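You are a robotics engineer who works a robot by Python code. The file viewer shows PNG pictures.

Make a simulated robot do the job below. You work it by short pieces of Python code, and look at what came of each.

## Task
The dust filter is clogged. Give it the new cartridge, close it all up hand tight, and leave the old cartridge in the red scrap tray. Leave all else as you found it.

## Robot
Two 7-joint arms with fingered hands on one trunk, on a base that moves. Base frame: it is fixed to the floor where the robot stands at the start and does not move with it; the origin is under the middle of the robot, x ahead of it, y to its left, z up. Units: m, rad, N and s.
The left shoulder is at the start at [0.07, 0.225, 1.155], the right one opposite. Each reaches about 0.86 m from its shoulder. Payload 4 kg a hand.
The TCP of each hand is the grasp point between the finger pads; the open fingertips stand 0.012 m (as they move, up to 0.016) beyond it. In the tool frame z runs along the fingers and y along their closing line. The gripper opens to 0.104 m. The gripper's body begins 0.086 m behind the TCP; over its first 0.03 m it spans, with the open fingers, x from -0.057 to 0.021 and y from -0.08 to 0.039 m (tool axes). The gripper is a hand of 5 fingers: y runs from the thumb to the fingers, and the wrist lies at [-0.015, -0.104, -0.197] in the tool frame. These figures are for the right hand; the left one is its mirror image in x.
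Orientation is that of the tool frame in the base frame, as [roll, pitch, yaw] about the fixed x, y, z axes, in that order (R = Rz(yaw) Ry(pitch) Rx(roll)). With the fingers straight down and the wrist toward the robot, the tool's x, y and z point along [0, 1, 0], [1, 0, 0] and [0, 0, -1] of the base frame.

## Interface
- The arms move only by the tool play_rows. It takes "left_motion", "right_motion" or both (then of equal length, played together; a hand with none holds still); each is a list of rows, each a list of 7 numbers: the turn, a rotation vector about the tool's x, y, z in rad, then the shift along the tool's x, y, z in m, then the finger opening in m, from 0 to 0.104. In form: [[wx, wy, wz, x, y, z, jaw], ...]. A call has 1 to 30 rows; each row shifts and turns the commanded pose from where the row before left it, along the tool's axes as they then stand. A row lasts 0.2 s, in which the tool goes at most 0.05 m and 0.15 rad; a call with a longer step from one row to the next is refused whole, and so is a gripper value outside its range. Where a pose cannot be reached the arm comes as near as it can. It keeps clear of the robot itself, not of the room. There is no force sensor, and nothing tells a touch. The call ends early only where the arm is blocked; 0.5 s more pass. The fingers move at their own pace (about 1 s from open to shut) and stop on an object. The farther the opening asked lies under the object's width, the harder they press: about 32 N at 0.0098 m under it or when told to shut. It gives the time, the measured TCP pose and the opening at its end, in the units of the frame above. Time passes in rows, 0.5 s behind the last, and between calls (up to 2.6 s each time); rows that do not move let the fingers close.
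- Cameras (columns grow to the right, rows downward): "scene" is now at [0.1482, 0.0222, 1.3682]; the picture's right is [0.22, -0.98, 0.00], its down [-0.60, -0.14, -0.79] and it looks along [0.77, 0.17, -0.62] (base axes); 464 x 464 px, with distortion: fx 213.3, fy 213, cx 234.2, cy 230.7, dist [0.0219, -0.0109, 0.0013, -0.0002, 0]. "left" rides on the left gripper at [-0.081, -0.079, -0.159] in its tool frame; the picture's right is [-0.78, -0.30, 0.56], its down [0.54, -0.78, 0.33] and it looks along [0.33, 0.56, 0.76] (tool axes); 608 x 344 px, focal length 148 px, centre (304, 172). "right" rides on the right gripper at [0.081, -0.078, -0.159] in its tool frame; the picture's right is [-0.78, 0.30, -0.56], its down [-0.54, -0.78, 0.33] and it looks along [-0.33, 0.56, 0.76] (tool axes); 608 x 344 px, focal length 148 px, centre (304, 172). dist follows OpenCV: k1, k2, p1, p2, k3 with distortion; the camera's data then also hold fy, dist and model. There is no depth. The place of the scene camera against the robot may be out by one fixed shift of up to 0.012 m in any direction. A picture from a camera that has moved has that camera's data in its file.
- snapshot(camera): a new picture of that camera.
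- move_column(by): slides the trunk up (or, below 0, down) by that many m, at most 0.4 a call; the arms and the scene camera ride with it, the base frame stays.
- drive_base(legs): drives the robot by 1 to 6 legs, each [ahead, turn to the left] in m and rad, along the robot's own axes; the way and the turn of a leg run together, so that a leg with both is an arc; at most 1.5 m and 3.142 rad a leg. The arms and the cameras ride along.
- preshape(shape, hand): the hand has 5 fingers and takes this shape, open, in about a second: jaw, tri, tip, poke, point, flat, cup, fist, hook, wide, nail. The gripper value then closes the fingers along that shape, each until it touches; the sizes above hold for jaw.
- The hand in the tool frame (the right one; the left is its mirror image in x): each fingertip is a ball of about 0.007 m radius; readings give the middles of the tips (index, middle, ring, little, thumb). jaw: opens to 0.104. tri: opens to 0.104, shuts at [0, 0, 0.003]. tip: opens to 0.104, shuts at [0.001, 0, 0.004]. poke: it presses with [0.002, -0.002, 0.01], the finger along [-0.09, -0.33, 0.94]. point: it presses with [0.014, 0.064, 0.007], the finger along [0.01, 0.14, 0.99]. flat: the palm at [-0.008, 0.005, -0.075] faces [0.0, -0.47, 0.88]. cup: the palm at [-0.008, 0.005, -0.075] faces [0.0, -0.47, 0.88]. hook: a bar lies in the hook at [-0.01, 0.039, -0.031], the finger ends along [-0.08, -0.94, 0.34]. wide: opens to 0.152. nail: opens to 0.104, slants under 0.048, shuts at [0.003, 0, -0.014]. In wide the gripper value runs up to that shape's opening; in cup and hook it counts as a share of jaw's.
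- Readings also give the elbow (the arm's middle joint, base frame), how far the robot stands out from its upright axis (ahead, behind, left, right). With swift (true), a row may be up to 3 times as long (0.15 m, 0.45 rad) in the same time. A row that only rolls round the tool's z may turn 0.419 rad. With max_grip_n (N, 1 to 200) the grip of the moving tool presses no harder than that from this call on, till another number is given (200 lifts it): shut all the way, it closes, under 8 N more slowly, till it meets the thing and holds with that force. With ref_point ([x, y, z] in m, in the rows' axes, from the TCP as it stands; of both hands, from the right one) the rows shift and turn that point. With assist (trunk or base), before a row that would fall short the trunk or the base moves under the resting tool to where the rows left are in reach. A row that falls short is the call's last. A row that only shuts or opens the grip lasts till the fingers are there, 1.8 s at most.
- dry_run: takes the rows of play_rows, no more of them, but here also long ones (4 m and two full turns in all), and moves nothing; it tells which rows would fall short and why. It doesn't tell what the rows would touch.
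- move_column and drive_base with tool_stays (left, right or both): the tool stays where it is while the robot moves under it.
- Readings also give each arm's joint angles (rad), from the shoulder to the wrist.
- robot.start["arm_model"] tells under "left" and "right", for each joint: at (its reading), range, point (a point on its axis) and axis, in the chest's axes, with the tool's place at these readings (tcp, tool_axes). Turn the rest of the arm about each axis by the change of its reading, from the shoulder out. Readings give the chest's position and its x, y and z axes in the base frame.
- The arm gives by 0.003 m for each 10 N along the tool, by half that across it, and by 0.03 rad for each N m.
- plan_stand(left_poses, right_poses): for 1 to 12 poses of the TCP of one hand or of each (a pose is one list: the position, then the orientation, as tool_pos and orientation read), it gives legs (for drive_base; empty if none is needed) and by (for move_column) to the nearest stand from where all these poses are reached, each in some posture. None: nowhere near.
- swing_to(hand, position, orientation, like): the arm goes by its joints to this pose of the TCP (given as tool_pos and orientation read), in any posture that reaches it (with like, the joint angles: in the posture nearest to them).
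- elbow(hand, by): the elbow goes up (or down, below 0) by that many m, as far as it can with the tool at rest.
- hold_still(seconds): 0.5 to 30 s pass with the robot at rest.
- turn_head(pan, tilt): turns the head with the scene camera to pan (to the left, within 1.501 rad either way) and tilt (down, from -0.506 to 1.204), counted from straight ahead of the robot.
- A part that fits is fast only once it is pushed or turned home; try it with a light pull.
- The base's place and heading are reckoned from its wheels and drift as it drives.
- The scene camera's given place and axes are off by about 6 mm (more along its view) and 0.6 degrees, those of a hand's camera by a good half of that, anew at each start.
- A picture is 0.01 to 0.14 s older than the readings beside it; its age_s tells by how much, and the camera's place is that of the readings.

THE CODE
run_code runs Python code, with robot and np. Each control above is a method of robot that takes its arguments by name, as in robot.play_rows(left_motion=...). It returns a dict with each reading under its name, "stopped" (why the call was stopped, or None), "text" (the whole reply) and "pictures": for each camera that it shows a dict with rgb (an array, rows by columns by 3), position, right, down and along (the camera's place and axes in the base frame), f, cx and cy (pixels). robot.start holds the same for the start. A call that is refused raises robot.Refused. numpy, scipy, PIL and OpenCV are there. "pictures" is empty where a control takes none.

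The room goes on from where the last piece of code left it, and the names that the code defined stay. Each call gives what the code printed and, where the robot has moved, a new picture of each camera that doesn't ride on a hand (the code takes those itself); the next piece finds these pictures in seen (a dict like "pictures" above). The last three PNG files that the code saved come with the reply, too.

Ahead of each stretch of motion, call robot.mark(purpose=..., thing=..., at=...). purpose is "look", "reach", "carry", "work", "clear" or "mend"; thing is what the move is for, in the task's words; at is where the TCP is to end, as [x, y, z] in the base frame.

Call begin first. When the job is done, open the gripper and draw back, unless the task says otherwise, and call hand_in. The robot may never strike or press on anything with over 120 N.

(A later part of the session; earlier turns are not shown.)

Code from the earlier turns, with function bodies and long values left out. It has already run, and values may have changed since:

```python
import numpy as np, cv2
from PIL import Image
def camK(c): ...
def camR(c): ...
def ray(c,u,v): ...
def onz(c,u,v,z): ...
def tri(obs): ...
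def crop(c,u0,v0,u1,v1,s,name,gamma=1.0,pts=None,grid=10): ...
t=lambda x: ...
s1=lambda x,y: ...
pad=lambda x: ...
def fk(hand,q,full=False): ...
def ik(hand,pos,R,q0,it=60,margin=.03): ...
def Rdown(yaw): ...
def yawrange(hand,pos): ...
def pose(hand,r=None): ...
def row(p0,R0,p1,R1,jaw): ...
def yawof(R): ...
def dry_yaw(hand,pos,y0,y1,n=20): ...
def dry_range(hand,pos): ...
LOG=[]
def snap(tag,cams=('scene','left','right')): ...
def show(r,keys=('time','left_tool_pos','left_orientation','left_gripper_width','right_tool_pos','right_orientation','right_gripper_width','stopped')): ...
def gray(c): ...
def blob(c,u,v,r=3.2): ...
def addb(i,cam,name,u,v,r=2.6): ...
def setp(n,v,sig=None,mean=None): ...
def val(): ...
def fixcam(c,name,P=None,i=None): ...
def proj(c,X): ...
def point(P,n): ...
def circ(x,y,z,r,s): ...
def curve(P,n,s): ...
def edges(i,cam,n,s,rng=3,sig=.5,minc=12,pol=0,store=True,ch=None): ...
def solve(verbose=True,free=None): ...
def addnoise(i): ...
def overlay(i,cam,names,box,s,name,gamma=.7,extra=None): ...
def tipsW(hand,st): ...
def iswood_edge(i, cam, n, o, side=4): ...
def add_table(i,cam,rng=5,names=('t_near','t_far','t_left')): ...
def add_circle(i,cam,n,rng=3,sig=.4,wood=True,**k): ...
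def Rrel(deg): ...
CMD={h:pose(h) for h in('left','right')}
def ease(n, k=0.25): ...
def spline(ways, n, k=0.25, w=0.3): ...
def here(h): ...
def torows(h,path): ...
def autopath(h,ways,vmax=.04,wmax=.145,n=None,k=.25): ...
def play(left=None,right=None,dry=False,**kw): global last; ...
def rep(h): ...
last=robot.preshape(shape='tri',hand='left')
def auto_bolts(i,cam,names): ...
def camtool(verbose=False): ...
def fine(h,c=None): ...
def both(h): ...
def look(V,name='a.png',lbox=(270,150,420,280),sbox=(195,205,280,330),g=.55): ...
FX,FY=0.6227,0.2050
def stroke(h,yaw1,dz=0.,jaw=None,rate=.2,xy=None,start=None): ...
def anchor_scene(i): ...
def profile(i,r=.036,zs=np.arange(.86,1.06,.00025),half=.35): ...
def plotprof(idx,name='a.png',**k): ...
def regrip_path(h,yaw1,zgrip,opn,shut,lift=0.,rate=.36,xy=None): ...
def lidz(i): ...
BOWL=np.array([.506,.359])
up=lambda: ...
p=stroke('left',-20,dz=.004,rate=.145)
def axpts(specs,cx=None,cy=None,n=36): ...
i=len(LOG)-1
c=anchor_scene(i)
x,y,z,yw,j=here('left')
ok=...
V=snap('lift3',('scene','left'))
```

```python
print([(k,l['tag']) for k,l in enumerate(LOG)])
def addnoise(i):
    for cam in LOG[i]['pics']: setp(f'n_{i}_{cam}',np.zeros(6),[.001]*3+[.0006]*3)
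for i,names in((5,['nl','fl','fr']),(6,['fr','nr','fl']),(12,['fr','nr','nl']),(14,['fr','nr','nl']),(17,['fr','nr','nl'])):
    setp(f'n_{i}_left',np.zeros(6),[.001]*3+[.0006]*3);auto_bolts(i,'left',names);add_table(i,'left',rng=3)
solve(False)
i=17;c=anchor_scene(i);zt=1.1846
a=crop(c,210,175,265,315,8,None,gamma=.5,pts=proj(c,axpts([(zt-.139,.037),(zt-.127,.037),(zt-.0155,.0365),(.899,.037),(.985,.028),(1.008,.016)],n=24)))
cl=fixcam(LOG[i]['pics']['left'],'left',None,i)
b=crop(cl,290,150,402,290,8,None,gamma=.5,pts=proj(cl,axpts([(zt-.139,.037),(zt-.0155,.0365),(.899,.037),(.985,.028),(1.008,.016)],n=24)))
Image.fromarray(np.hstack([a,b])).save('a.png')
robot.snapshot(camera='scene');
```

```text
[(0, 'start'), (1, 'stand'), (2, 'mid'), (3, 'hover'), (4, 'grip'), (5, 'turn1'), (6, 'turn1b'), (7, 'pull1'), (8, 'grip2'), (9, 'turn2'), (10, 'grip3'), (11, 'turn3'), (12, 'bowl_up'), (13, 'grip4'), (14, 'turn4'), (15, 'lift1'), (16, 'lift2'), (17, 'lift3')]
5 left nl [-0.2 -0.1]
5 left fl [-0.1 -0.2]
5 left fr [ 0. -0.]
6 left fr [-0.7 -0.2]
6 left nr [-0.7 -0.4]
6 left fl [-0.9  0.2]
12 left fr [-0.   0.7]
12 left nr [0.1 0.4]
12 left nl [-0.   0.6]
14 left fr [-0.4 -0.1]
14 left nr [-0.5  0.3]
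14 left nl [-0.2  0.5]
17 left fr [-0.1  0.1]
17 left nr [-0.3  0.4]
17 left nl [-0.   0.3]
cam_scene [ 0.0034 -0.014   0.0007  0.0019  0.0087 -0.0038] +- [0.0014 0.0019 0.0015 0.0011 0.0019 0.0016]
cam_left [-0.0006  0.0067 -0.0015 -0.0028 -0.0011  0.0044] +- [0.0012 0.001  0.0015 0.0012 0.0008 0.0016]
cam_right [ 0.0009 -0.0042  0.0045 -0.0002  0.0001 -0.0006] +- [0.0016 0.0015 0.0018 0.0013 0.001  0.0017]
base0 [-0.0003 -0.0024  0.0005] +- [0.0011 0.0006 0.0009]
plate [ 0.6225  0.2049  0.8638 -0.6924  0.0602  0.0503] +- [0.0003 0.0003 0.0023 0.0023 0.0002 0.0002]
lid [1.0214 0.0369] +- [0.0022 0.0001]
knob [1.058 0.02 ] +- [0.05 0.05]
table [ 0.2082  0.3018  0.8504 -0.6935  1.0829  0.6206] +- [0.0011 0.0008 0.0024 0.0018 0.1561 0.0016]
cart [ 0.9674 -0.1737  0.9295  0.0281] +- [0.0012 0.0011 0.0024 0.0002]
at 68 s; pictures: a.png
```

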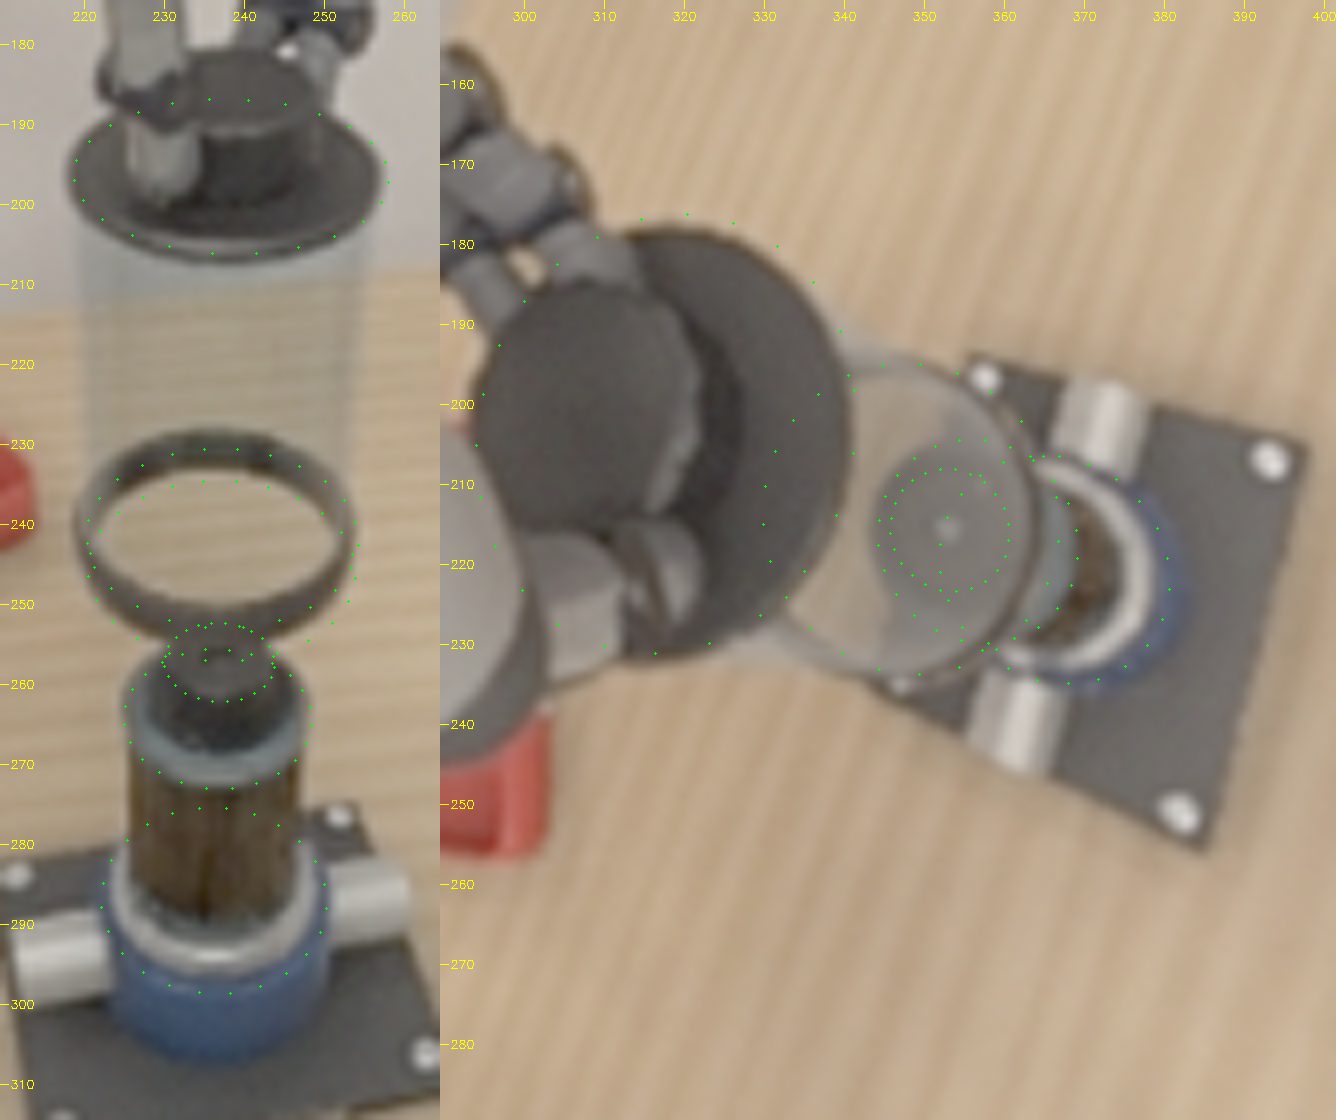

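```python
FX,FY=0.6225,0.2049
x,y,z,yw,j=here('left')
p=autopath('left',[[x-.05,y+.066,1.18,-30,j],[*(BOWL+[.008,-.011]),1.10,-48,j],[*BOWL,1.02,-55,j],[*BOWL,.995,-55,j]],vmax=.025)
p=np.vstack([p,[*BOWL,.992,-55,j],[*BOWL,.989,-55,j],[*BOWL,.9865,-55,j]])
play(p);both('left')
V=snap('bowl_down',('scene','left'));look(V,'b.png',sbox=(100,220,280,340))
```

```text
t=72.0 left pos [0.5075 0.3596 0.9872] yaw -55.0 err mm [1.5 0.6 0.7] rot mrad [ 0. -3.  3.] w 0.0268 elbow [0.1169, 0.4805, 1.1701]
   avg left [0.507  0.3591 0.9868] err mm [1.  0.1 0.3] rot mrad [ 1. -3.  3.] tips [[-0.0084, 0.0226, 0.0041], [0.009, 0.0233, 0.0037], [0.0024, -0.0255, 0.0028]]
at 72 s; pictures: scene
```

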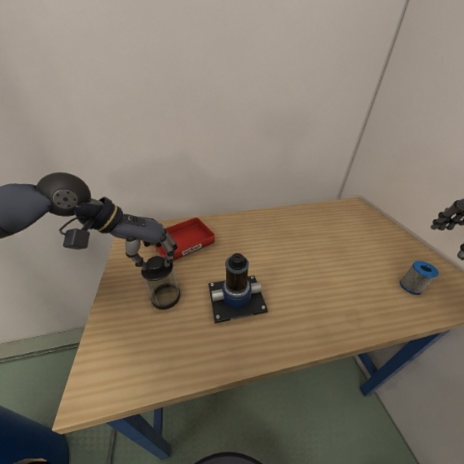

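```python
i=len(LOG)-1;c=anchor_scene(i);cl=fixcam(LOG[i]['pics']['left'],'left')
pts=axpts([(.8504,.037),(.9868-.0155,.0365)],.507,.3591,n=24)
a=crop(c,130,245,195,320,11,None,gamma=.6,pts=proj(c,pts))
b=crop(cl,290,165,385,240,11,None,gamma=.6,pts=proj(cl,pts))
Image.fromarray(np.hstack([a,b])).save('a.png')
a=crop(c,218,246,256,310,16,None,gamma=.45)
b=crop(c,218,246,256,310,16,None,gamma=.45,pts=proj(c,axpts([(.985,.028),(1.007,.015),(.988,.02)],n=24)))
Image.fromarray(np.hstack([a,b])).save('b.png')
Image.fromarray(V['left']['rgb']).resize((1216,688),Image.LANCZOS).save('c.png')
robot.snapshot(camera='scene');
```

```text
at 72 s; pictures: a.png, b.png, c.png
```

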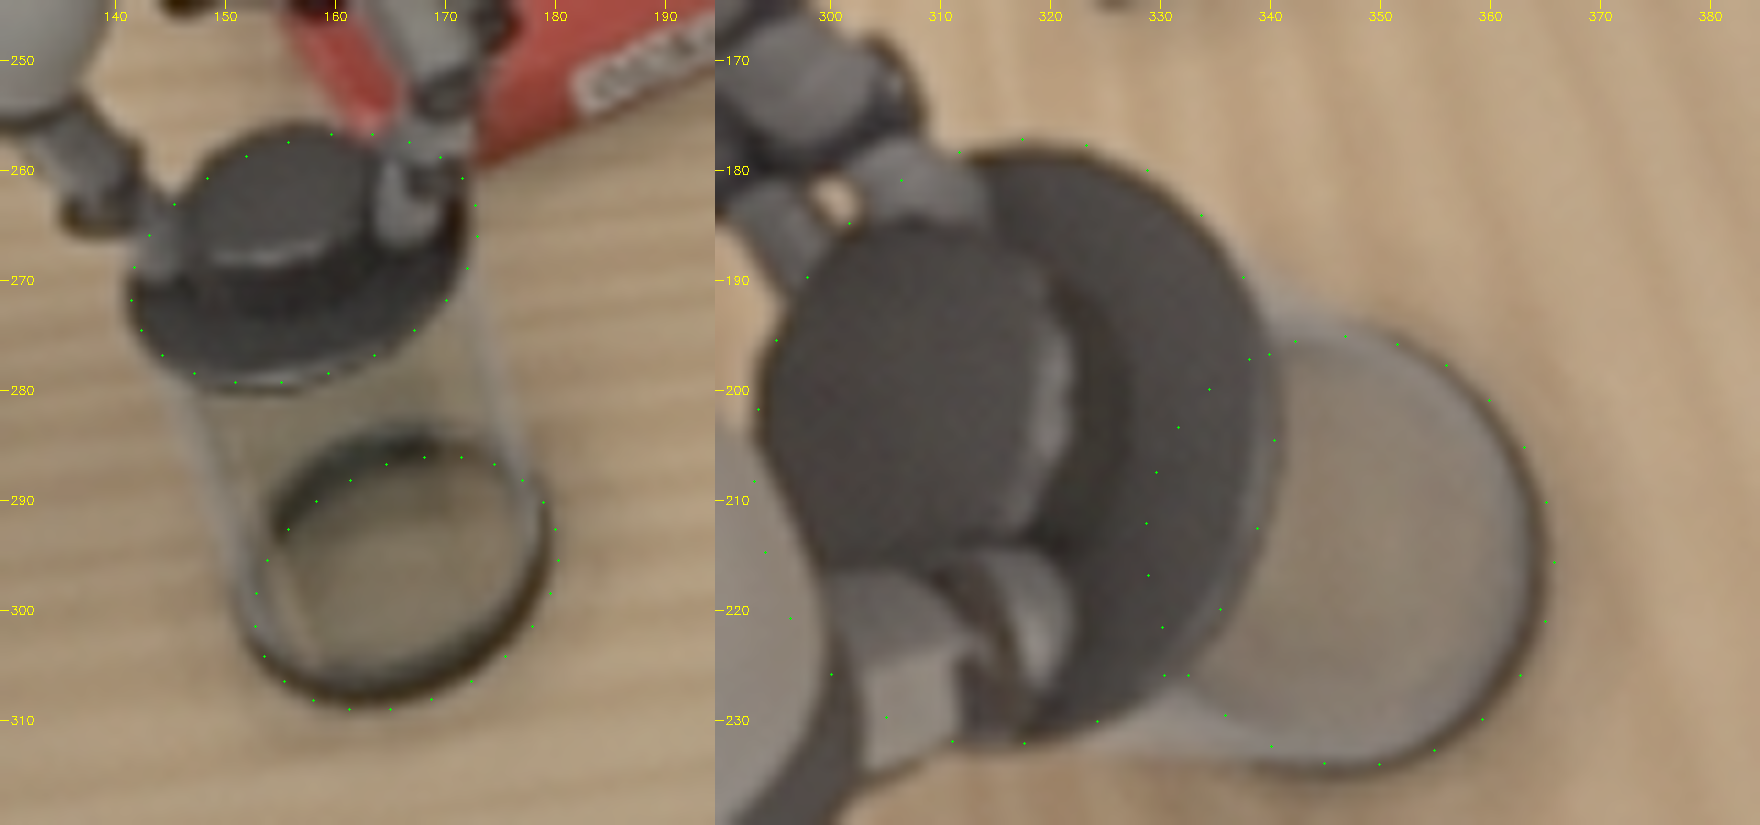

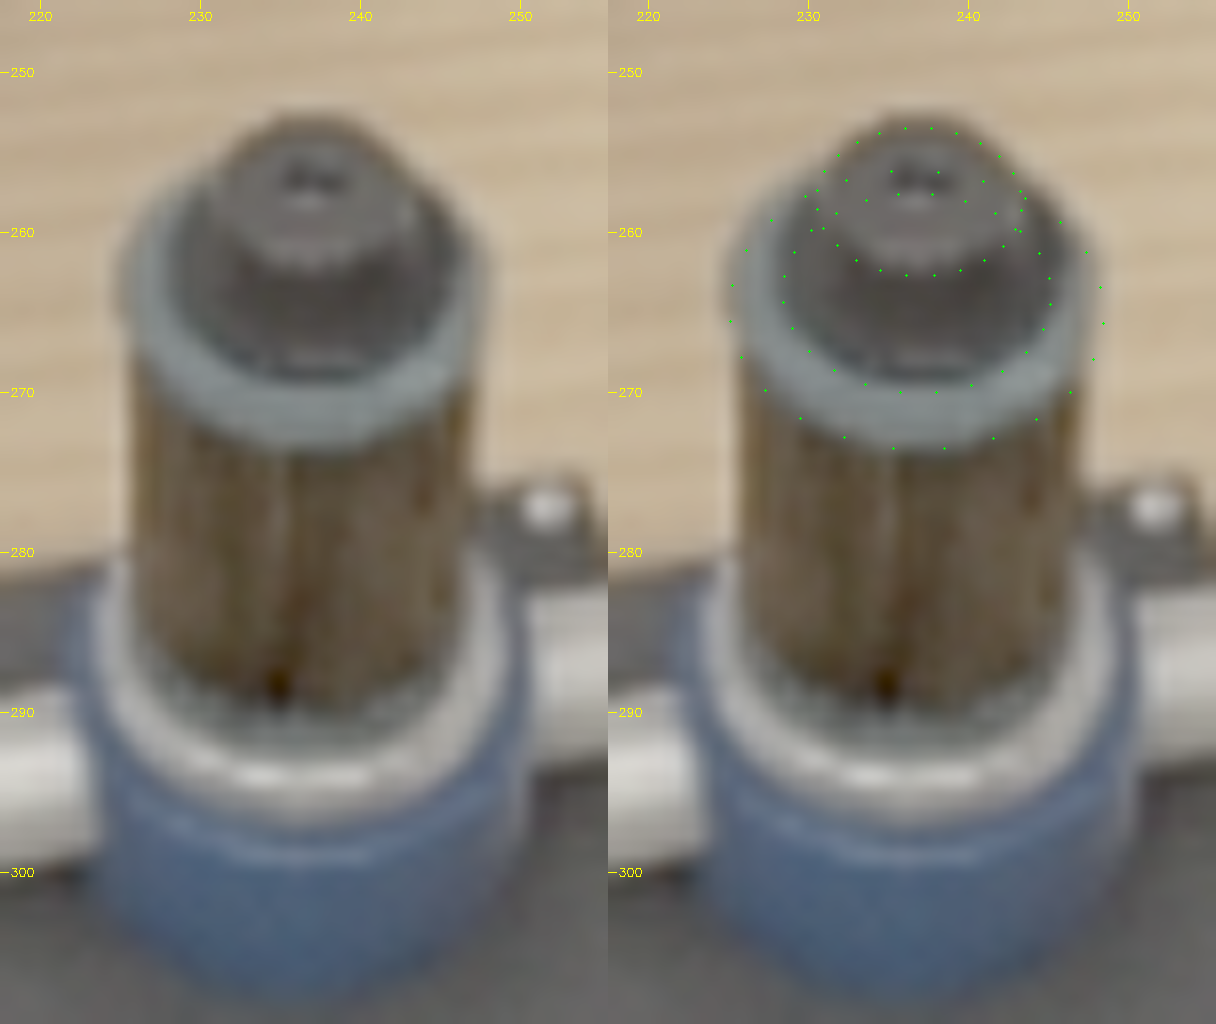

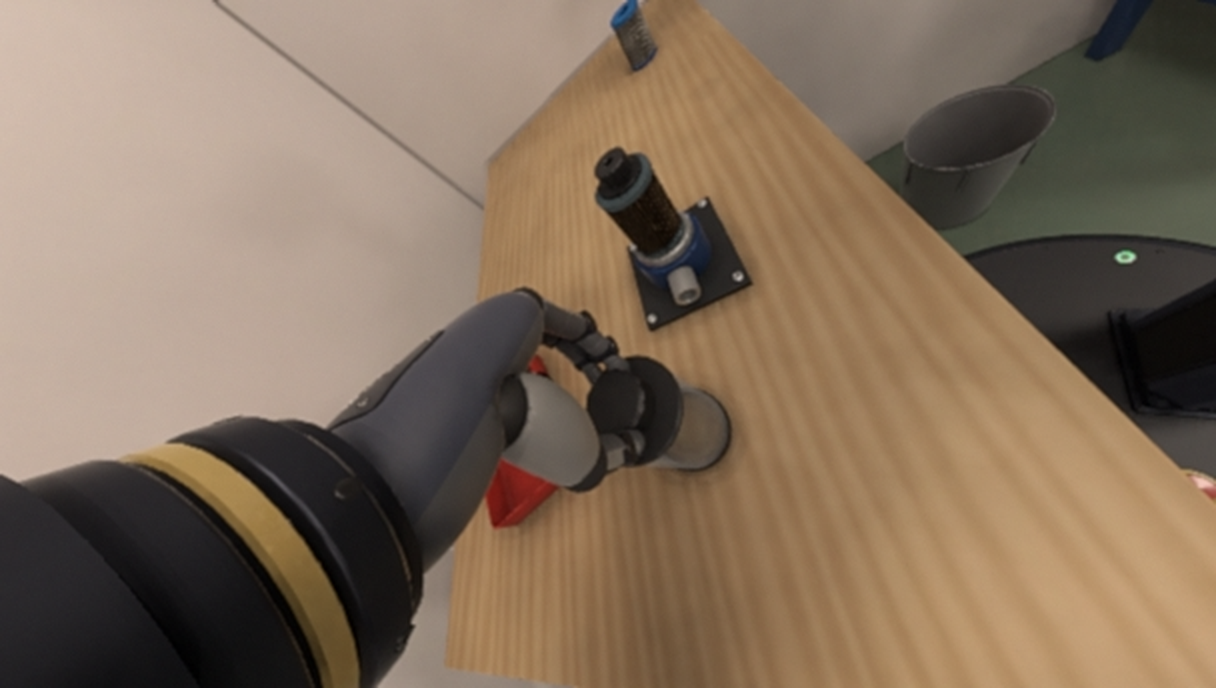

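```python
setp('n_18_left',np.zeros(6),[.001]*3+[.0006]*3);auto_bolts(18,'left',['nl','fl','nr']);add_table(18,'left',rng=3)
solve(False,free=['n_18_left'])
cl=fixcam(LOG[18]['pics']['left'],'left',None,18)
a=crop(cl,290,66,360,150,12,None,gamma=.45)
b=crop(cl,290,66,360,150,12,None,gamma=.45,pts=proj(cl,axpts([(.987,.028),(1.008,.0145),(.992,.021),(.908,.033)],n=24)))
Image.fromarray(np.hstack([a,b])).save('a.png')
robot.snapshot(camera='scene');
```

```text
18 left nl [-0.3  0.1]
18 left fl [-0.4 -0.4]
18 left nr [-0.2 -0.4]
at 72 s; pictures: a.png
```

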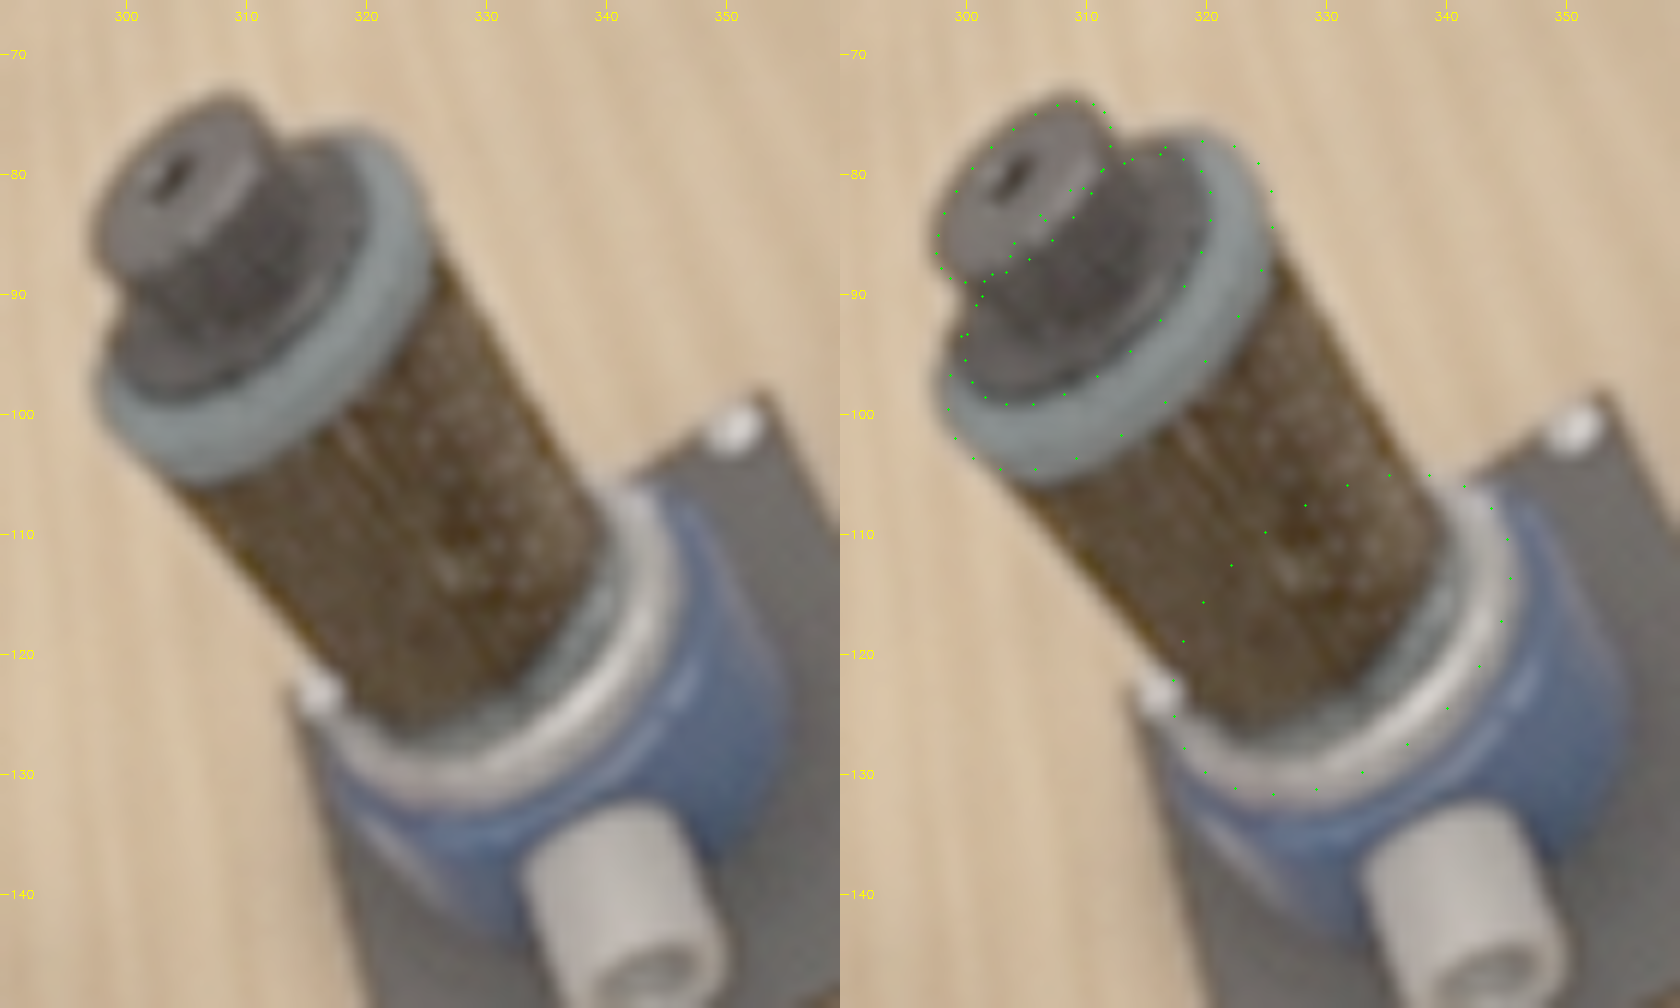

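```python
robot.mark(purpose='clear',thing='filter bowl',at=[.506,.359,1.02])
x,y,z,yw,j=here('left')
play([[x,y,z-.0007,yw,j],[x,y,z-.0007,yw,.06]])
V=snap('bowl_released',('scene','left'))
robot.mark(purpose='reach',thing='cartridge nut',at=[FX,FY,1.008])
p=autopath('left',[[x,y,1.025,-60,.06],[.56,.287,1.06,-120,.054],[FX,FY+.0005,1.045,-183,.05],[FX,FY+.0005,1.025,-190,.05]],vmax=.03)
p=np.vstack([p,[[FX,FY+.0005,zz,-190,.05] for zz in(1.018,1.012,1.0085,1.0085)],[FX,FY+.0005,1.0085,-190,0]]);print(len(p))
play(p);both('left')
V=snap('nutgrip',('scene','left'));look(V,'b.png',lbox=(270,150,400,280),sbox=(200,205,280,330))
```

```text
t=73.6 left pos [0.5068 0.3583 0.9855] yaw -55.0 err mm [ 0.8 -0.7 -0.3] rot mrad [ 1. -2.  3.] w 0.0606 elbow [0.1169, 0.4805, 1.1701]
27
t=81.0 left pos [0.6248 0.2032 1.0081] yaw -190.0 err mm [ 2.3 -2.2 -0.4] rot mrad [-4. -0.  4.] w 0.0155 elbow [0.4432, 0.3439, 1.2228]
   avg left [0.6241 0.2029 1.0078] err mm [ 1.6 -2.5 -0.7] rot mrad [-5.  0.  4.] tips [[-0.0103, 0.0146, 0.0036], [0.008, 0.0151, 0.0036], [0.0001, -0.0192, 0.0029]]
at 81 s; pictures: scene, b.png
```

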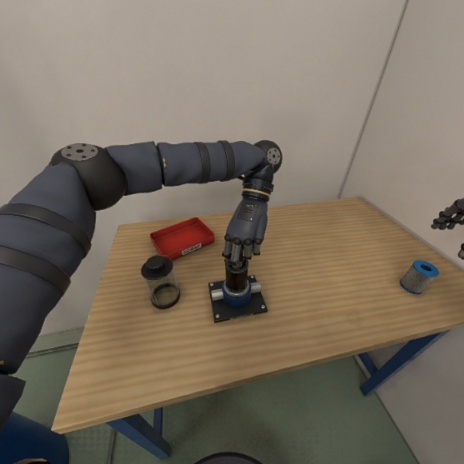

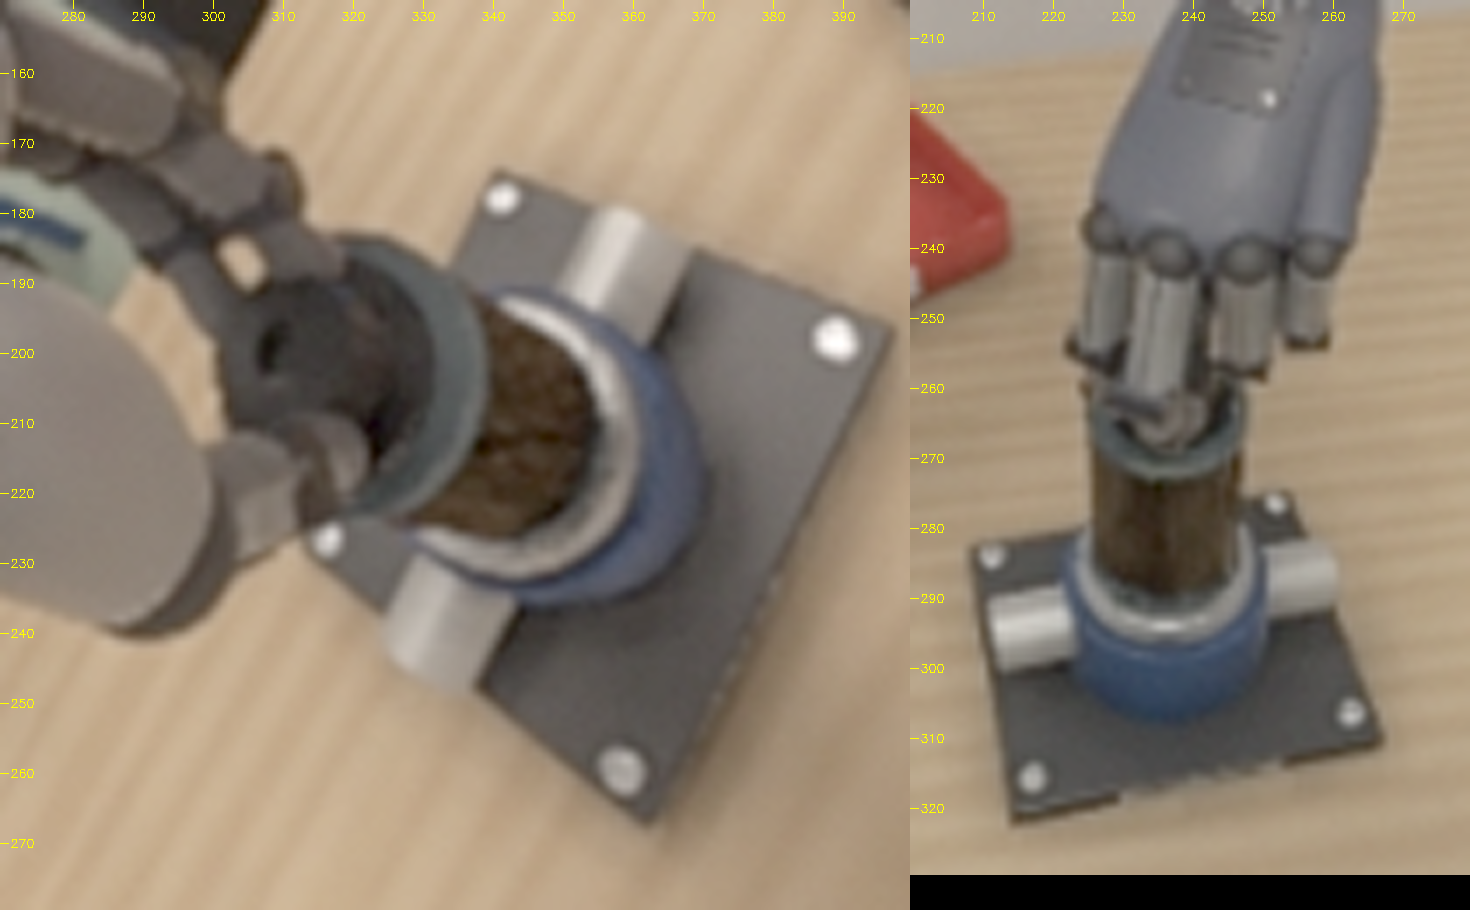

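```python
robot.mark(purpose='work',thing='cartridge nut (unscrew)',at=[FX,FY,1.012])
p=stroke('left',105,dz=.0035,rate=.22,xy=(FX-.0005,FY+.0005))
play(p);both('left')
V=snap('nut1',('scene','left'));look(V,'b.png',lbox=(270,150,400,280),sbox=(200,205,280,330))
ims=[crop(LOG[i]['pics']['left'],290,170,350,235,13,None,gamma=.45) for i in(20,21)]
Image.fromarray(np.hstack(ims)).save('a.png')
```

```text
t=87.1 left pos [0.6221 0.2043 1.0111] yaw 105.0 err mm [ 0.1 -1.1 -0.9] rot mrad [2. 5. 5.] w 0.0141 elbow [0.4413, 0.2824, 1.32]
   avg left [0.6215 0.2041 1.0109] err mm [-0.5 -1.3 -1.1] rot mrad [1. 6. 5.] tips [[-0.0103, 0.0146, 0.0036], [0.0082, 0.0147, 0.0041], [-0.0033, -0.0193, 0.0033]]
at 87 s; pictures: scene, b.png, a.png
```

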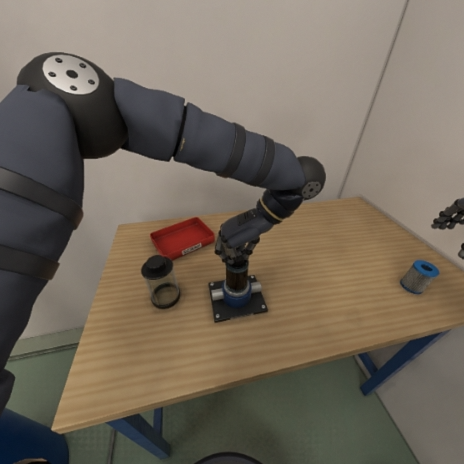

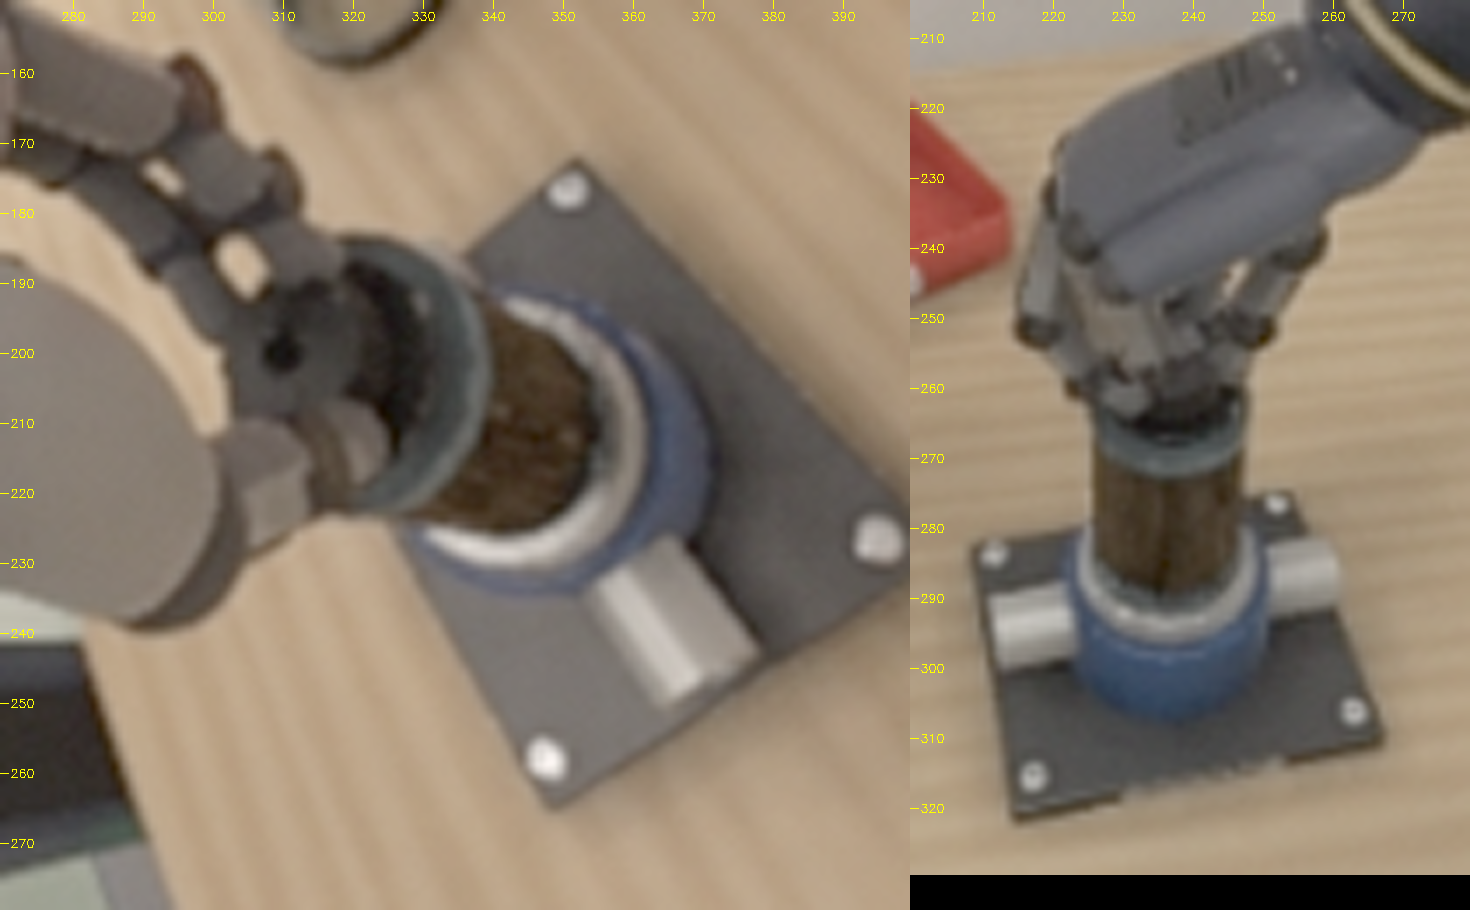

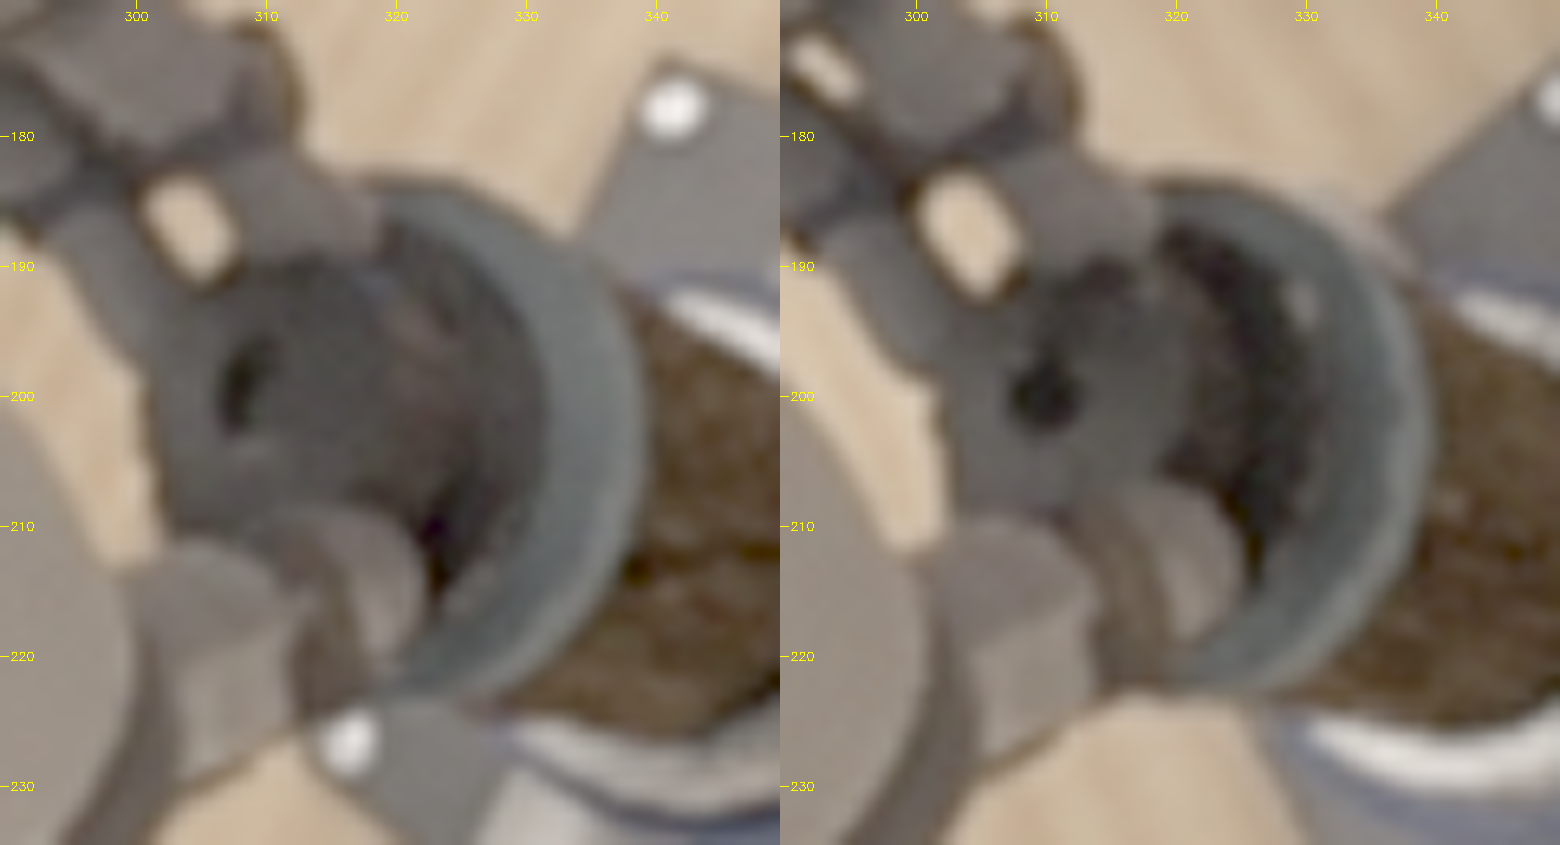

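```python
def flz(i,r=.021):
    # height of the lower edge of the nut's flange from the scene picture (dark -> grey-blue step)
    zs,p=profile(i,r=r,zs=np.arange(.982,1.01,.0001),half=.3);g=p[1:].mean(0);d=-np.gradient(g);return round(zs[d.argmax()],4)
x,y,z,yw,j=here('left')
play([[x,y,z+.0015,yw,j],[x,y,z+.003,yw,j]]);pp,_=both('left')
V=snap('nutpull1',('scene','left'))
print([(i,flz(i)) for i in(18,19,21,22)])
if CMD['left'][0][2]-pp[2]>.0025:
    p=regrip_path('left',-190,1.0105,.05,0.,xy=(FX-.0005,FY+.0015))
    play(p);both('left');snap('nutgrip2',('scene','left'))
    p=stroke('left',105,dz=.005,rate=.22,xy=(FX,FY+.0005))
    play(p);both('left')
    V=snap('nut2',('scene','left'));print(flz(len(LOG)-1))
look(V,'b.png',lbox=(270,150,400,280),sbox=(200,205,280,330))
```

```text
t=87.9 left pos [0.6237 0.2043 1.0118] yaw 105.0 err mm [ 1.7 -1.1 -3.2] rot mrad [ 1.  6. -0.] w 0.0146 elbow [0.4413, 0.2824, 1.32]
   avg left [0.6232 0.2051 1.011 ] err mm [ 1.2 -0.3 -4. ] rot mrad [1. 6. 0.] tips [[-0.0066, 0.0172, 0.004], [0.0086, 0.0148, 0.004], [-0.0023, -0.0185, 0.0032]]
[(18, np.float64(0.9904)), (19, np.float64(0.9903)), (21, np.float64(0.9915)), (22, np.float64(0.992))]
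t=95.3 left pos [0.6227 0.2058 1.0103] yaw -190.0 err mm [ 0.7 -0.6 -0.2] rot mrad [ 0. -2.  4.] w 0.0191 elbow [0.4463, 0.3501, 1.2222]
   avg left [0.6226 0.2058 1.0095] err mm [ 0.6 -0.6 -1. ] rot mrad [-1. -2.  4.] tips [[-0.0093, 0.0148, 0.0041], [0.0101, 0.015, 0.0043], [-0.0003, -0.0199, 0.003]]
t=101.6 left pos [0.6231 0.2067 1.0119] yaw 105.0 err mm [ 0.6  1.3 -3.6] rot mrad [-1. -2.  8.] w 0.0156 elbow [0.4422, 0.2803, 1.3253]
   avg left [0.6227 0.2061 1.0122] err mm [ 0.2  0.7 -3.3] rot mrad [-1. -2.  7.] tips [[-0.0097, 0.0151, 0.0043], [0.0065, 0.0162, 0.0036], [0.0003, -0.0189, 0.001]]
0.9929
at 102 s; pictures: scene, b.png
```

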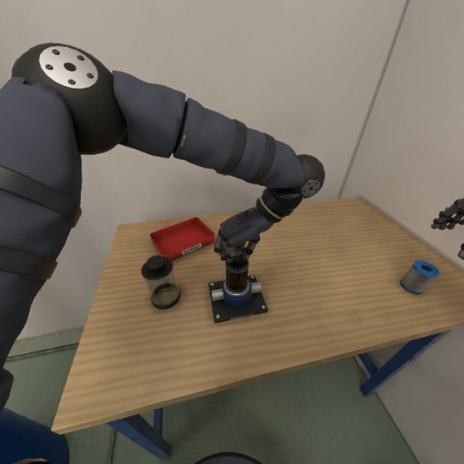

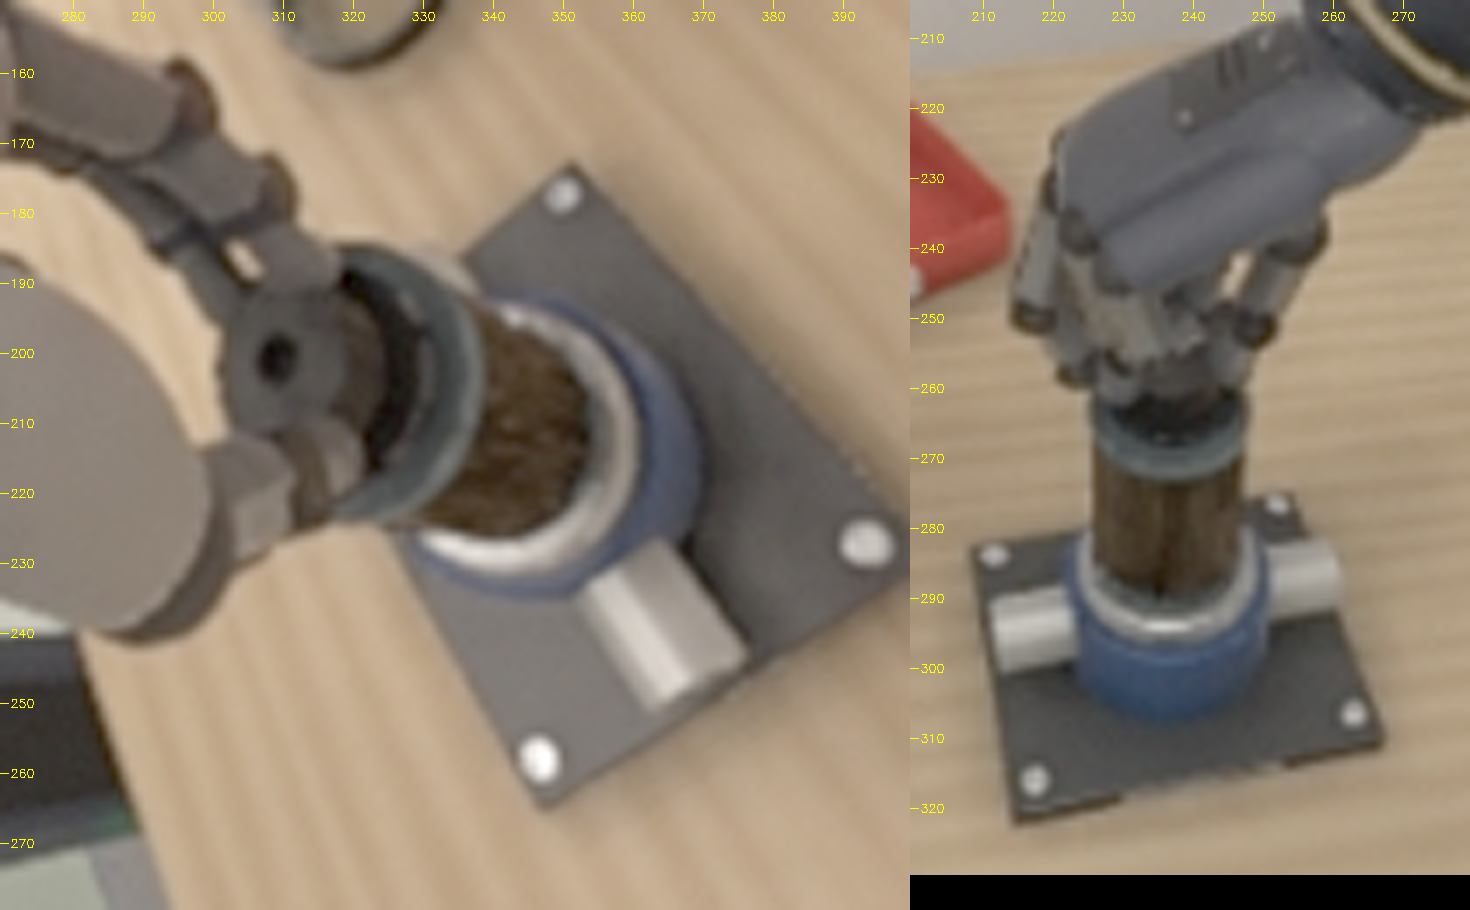

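```python
p=regrip_path('left',-190,1.012,.05,0.,xy=(FX-.0005,FY+.0012))
play(p);both('left');snap('nutgrip3',('scene','left'))
p=stroke('left',105,dz=.0045,rate=.22,xy=(FX,FY+.0005))
play(p);both('left')
V=snap('nut3',('scene','left'));print(flz(len(LOG)-1))
look(V,'b.png',lbox=(270,150,400,280),sbox=(200,205,280,330))
```

```text
t=109.0 left pos [0.6224 0.2027 1.0119] yaw -190.0 err mm [ 0.4 -3.4 -0.1] rot mrad [-7. -0.  6.] w 0.0147 elbow [0.4449, 0.349, 1.2176]
   avg left [0.6223 0.2029 1.0123] err mm [ 0.3 -3.2  0.3] rot mrad [-8. -0.  6.] tips [[-0.0119, 0.0145, 0.0046], [0.0101, 0.0138, 0.004], [0.0016, -0.0202, 0.0023]]
t=115.3 left pos [0.6135 0.2084 1.0162] yaw 105.0 err mm [-9.   3.  -0.3] rot mrad [ 4.  7. 11.] w 0.0017 elbow [0.4425, 0.2845, 1.324]
   avg left [0.6134 0.208  1.0158] err mm [-9.1  2.6 -0.7] rot mrad [ 4.  7. 12.] tips [[-0.0093, 0.0092, 0.0044], [0.0081, 0.0071, 0.0042], [0.0078, 0.001, -0.003]]
0.9844
at 115 s; pictures: scene, b.png
```

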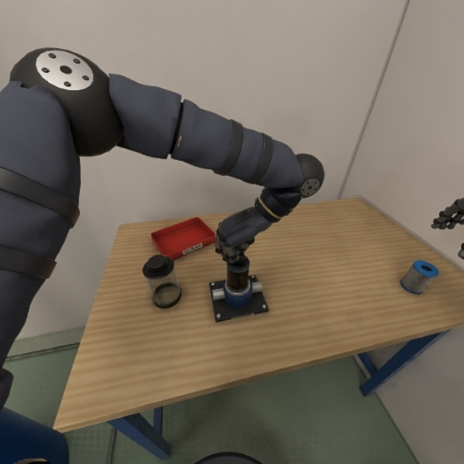

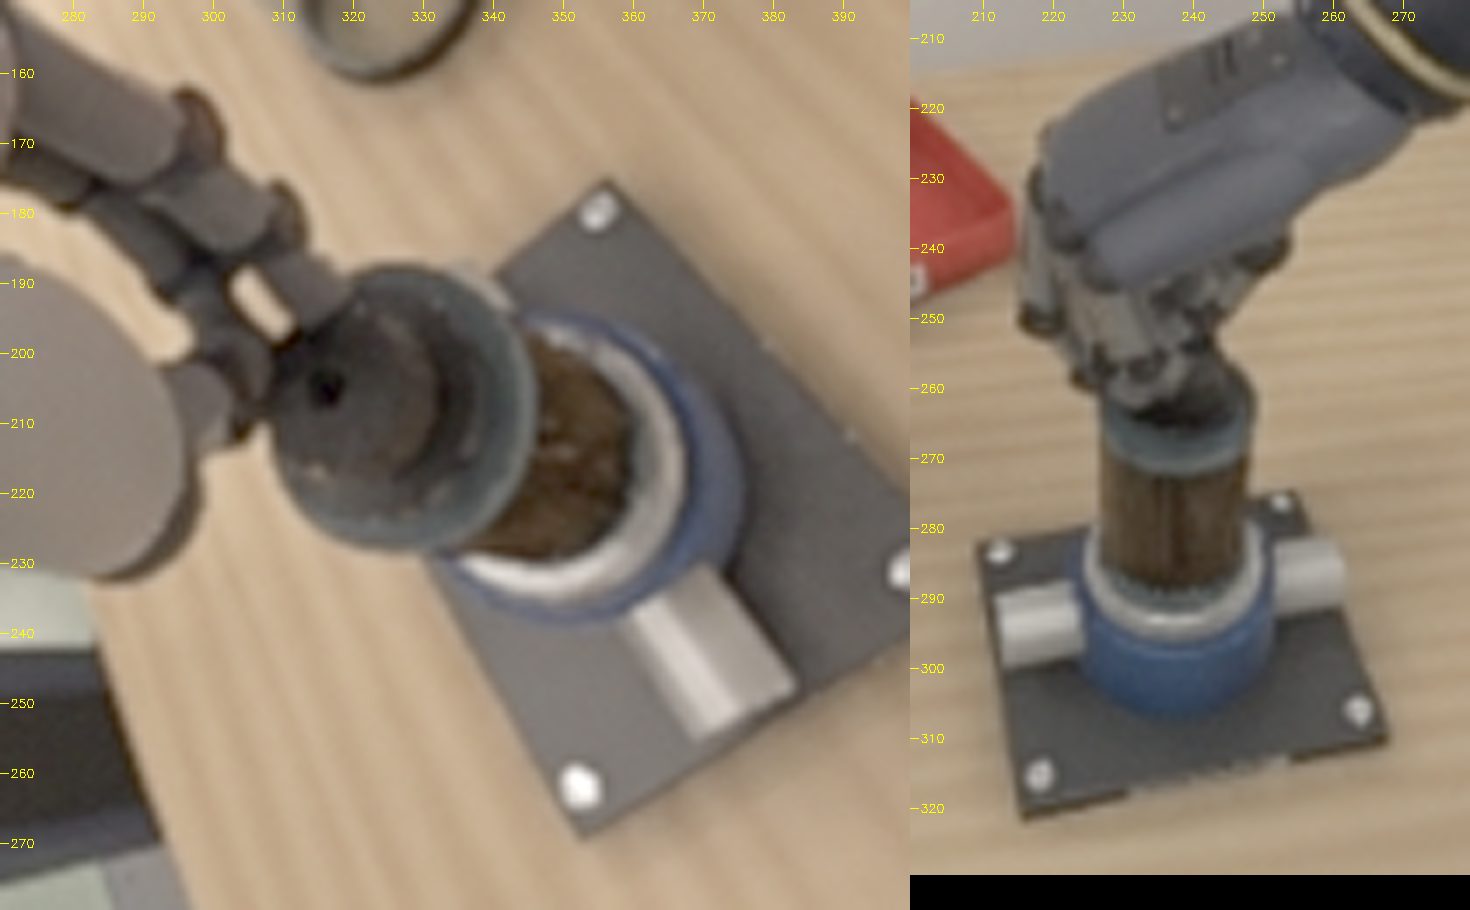

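```python
robot.mark(purpose='mend',thing='cartridge nut',at=[FX,FY,1.011])
x,y,z,yw,j=here('left')
play([[x,y,z+.002,yw,.02],[x,y,z+.003,yw,.05],[x,y,z+.003,yw,.052]]);both('left')
V=snap('nut_open',('scene','left'));print(flz(len(LOG)-1))
look(V,'b.png',lbox=(270,150,400,280),sbox=(200,205,280,330))
print(last['text'])
for i in(18,24,26,27):
    c=fixcam(LOG[i]['pics']['scene'],'scene');a=anchor_scene(i);print(i,c['position'],c['along'],round(a['cx']-c['cx'],2),round(a['cy']-c['cy'],2))
```

```text
t=117.1 left pos [0.6232 0.2049 1.0182] yaw 105.0 err mm [ 0.7 -0.5 -1.3] rot mrad [-1. -1.  9.] w 0.0518 elbow [0.4406, 0.2804, 1.3262]
   avg left [0.6229 0.2041 1.0187] err mm [ 0.4 -1.3 -0.8] rot mrad [-2. -1.  9.] tips [[-0.0081, 0.0328, 0.0034], [0.0087, 0.0329, 0.004], [0.0, -0.0336, 0.0036]]
0.9933
time: 117.1
left_tool_pos: [0.6232, 0.2049, 1.0182]
left_orientation: [-3.14, 0.0, -2.429]
left_gripper_width: 0.0518
left_shape: tri
left_fingertips: [[-0.0081, 0.0328, 0.0034], [0.0087, 0.0329, 0.004], [0.0257, -0.0065, -0.0551], [0.0363, -0.0078, -0.0622], [0.0, -0.0336, 0.0036]]
left_joint angles: [2.147, 0.065, -2.162, 1.484, 2.126, -1.803, 2.95]
left_elbow: [0.4406, 0.2804, 1.3262]
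right_tool_pos: [0.9553, -0.1687, 1.0392]
right_orientation: [3.14, -0.001, 2.013]
right_gripper_width: 0.0902
right_shape: jaw
right_fingertips: [[0.0054, 0.0529, 0.0043], [-0.0108, 0.0523, 0.0037], [-0.0267, 0.0527, 0.0001], [-0.0428, 0.053, -0.0175], [-0.0002, -0.0534, 0.0025]]
right_joint angles: [1.525, 1.093, -1.253, 1.501, -1.862, 1.248, -2.737]
right_elbow: [0.6508, -0.4363, 1.1553]
left joints allow a turn about the tool's z of: [5.934, -0.349]
trunk travel left (down, up): [-0.65, 0.29]
robot x, y, heading: [0.2232, -0.0796, 0.435]
stands out: [0.701, 0.27, 0.308, 0.578]
chest position: [0.2188, -0.0772, 1.1553]
chest axes: [[0.904, 0.4274, -0.0001], [-0.4274, 0.904, 0.0002], [0.0002, -0.0001, 1.0]]
head pan, tilt: [0.222, 0.663]
18 [ 0.3376 -0.0008  1.3655] [ 0.6272  0.473  -0.6188] -0.05 -0.19
24 [ 0.3386 -0.0001  1.3635] [ 0.6267  0.4726 -0.6195] -0.03 -0.13
26 [0.3336 0.0004 1.3632] [ 0.6291  0.4725 -0.6172] -0.04 -0.25
27 [ 0.3376 -0.0011  1.3641] [ 0.6271  0.4732 -0.6187] -0.03 -0.03
at 117 s; pictures: scene, b.png
```

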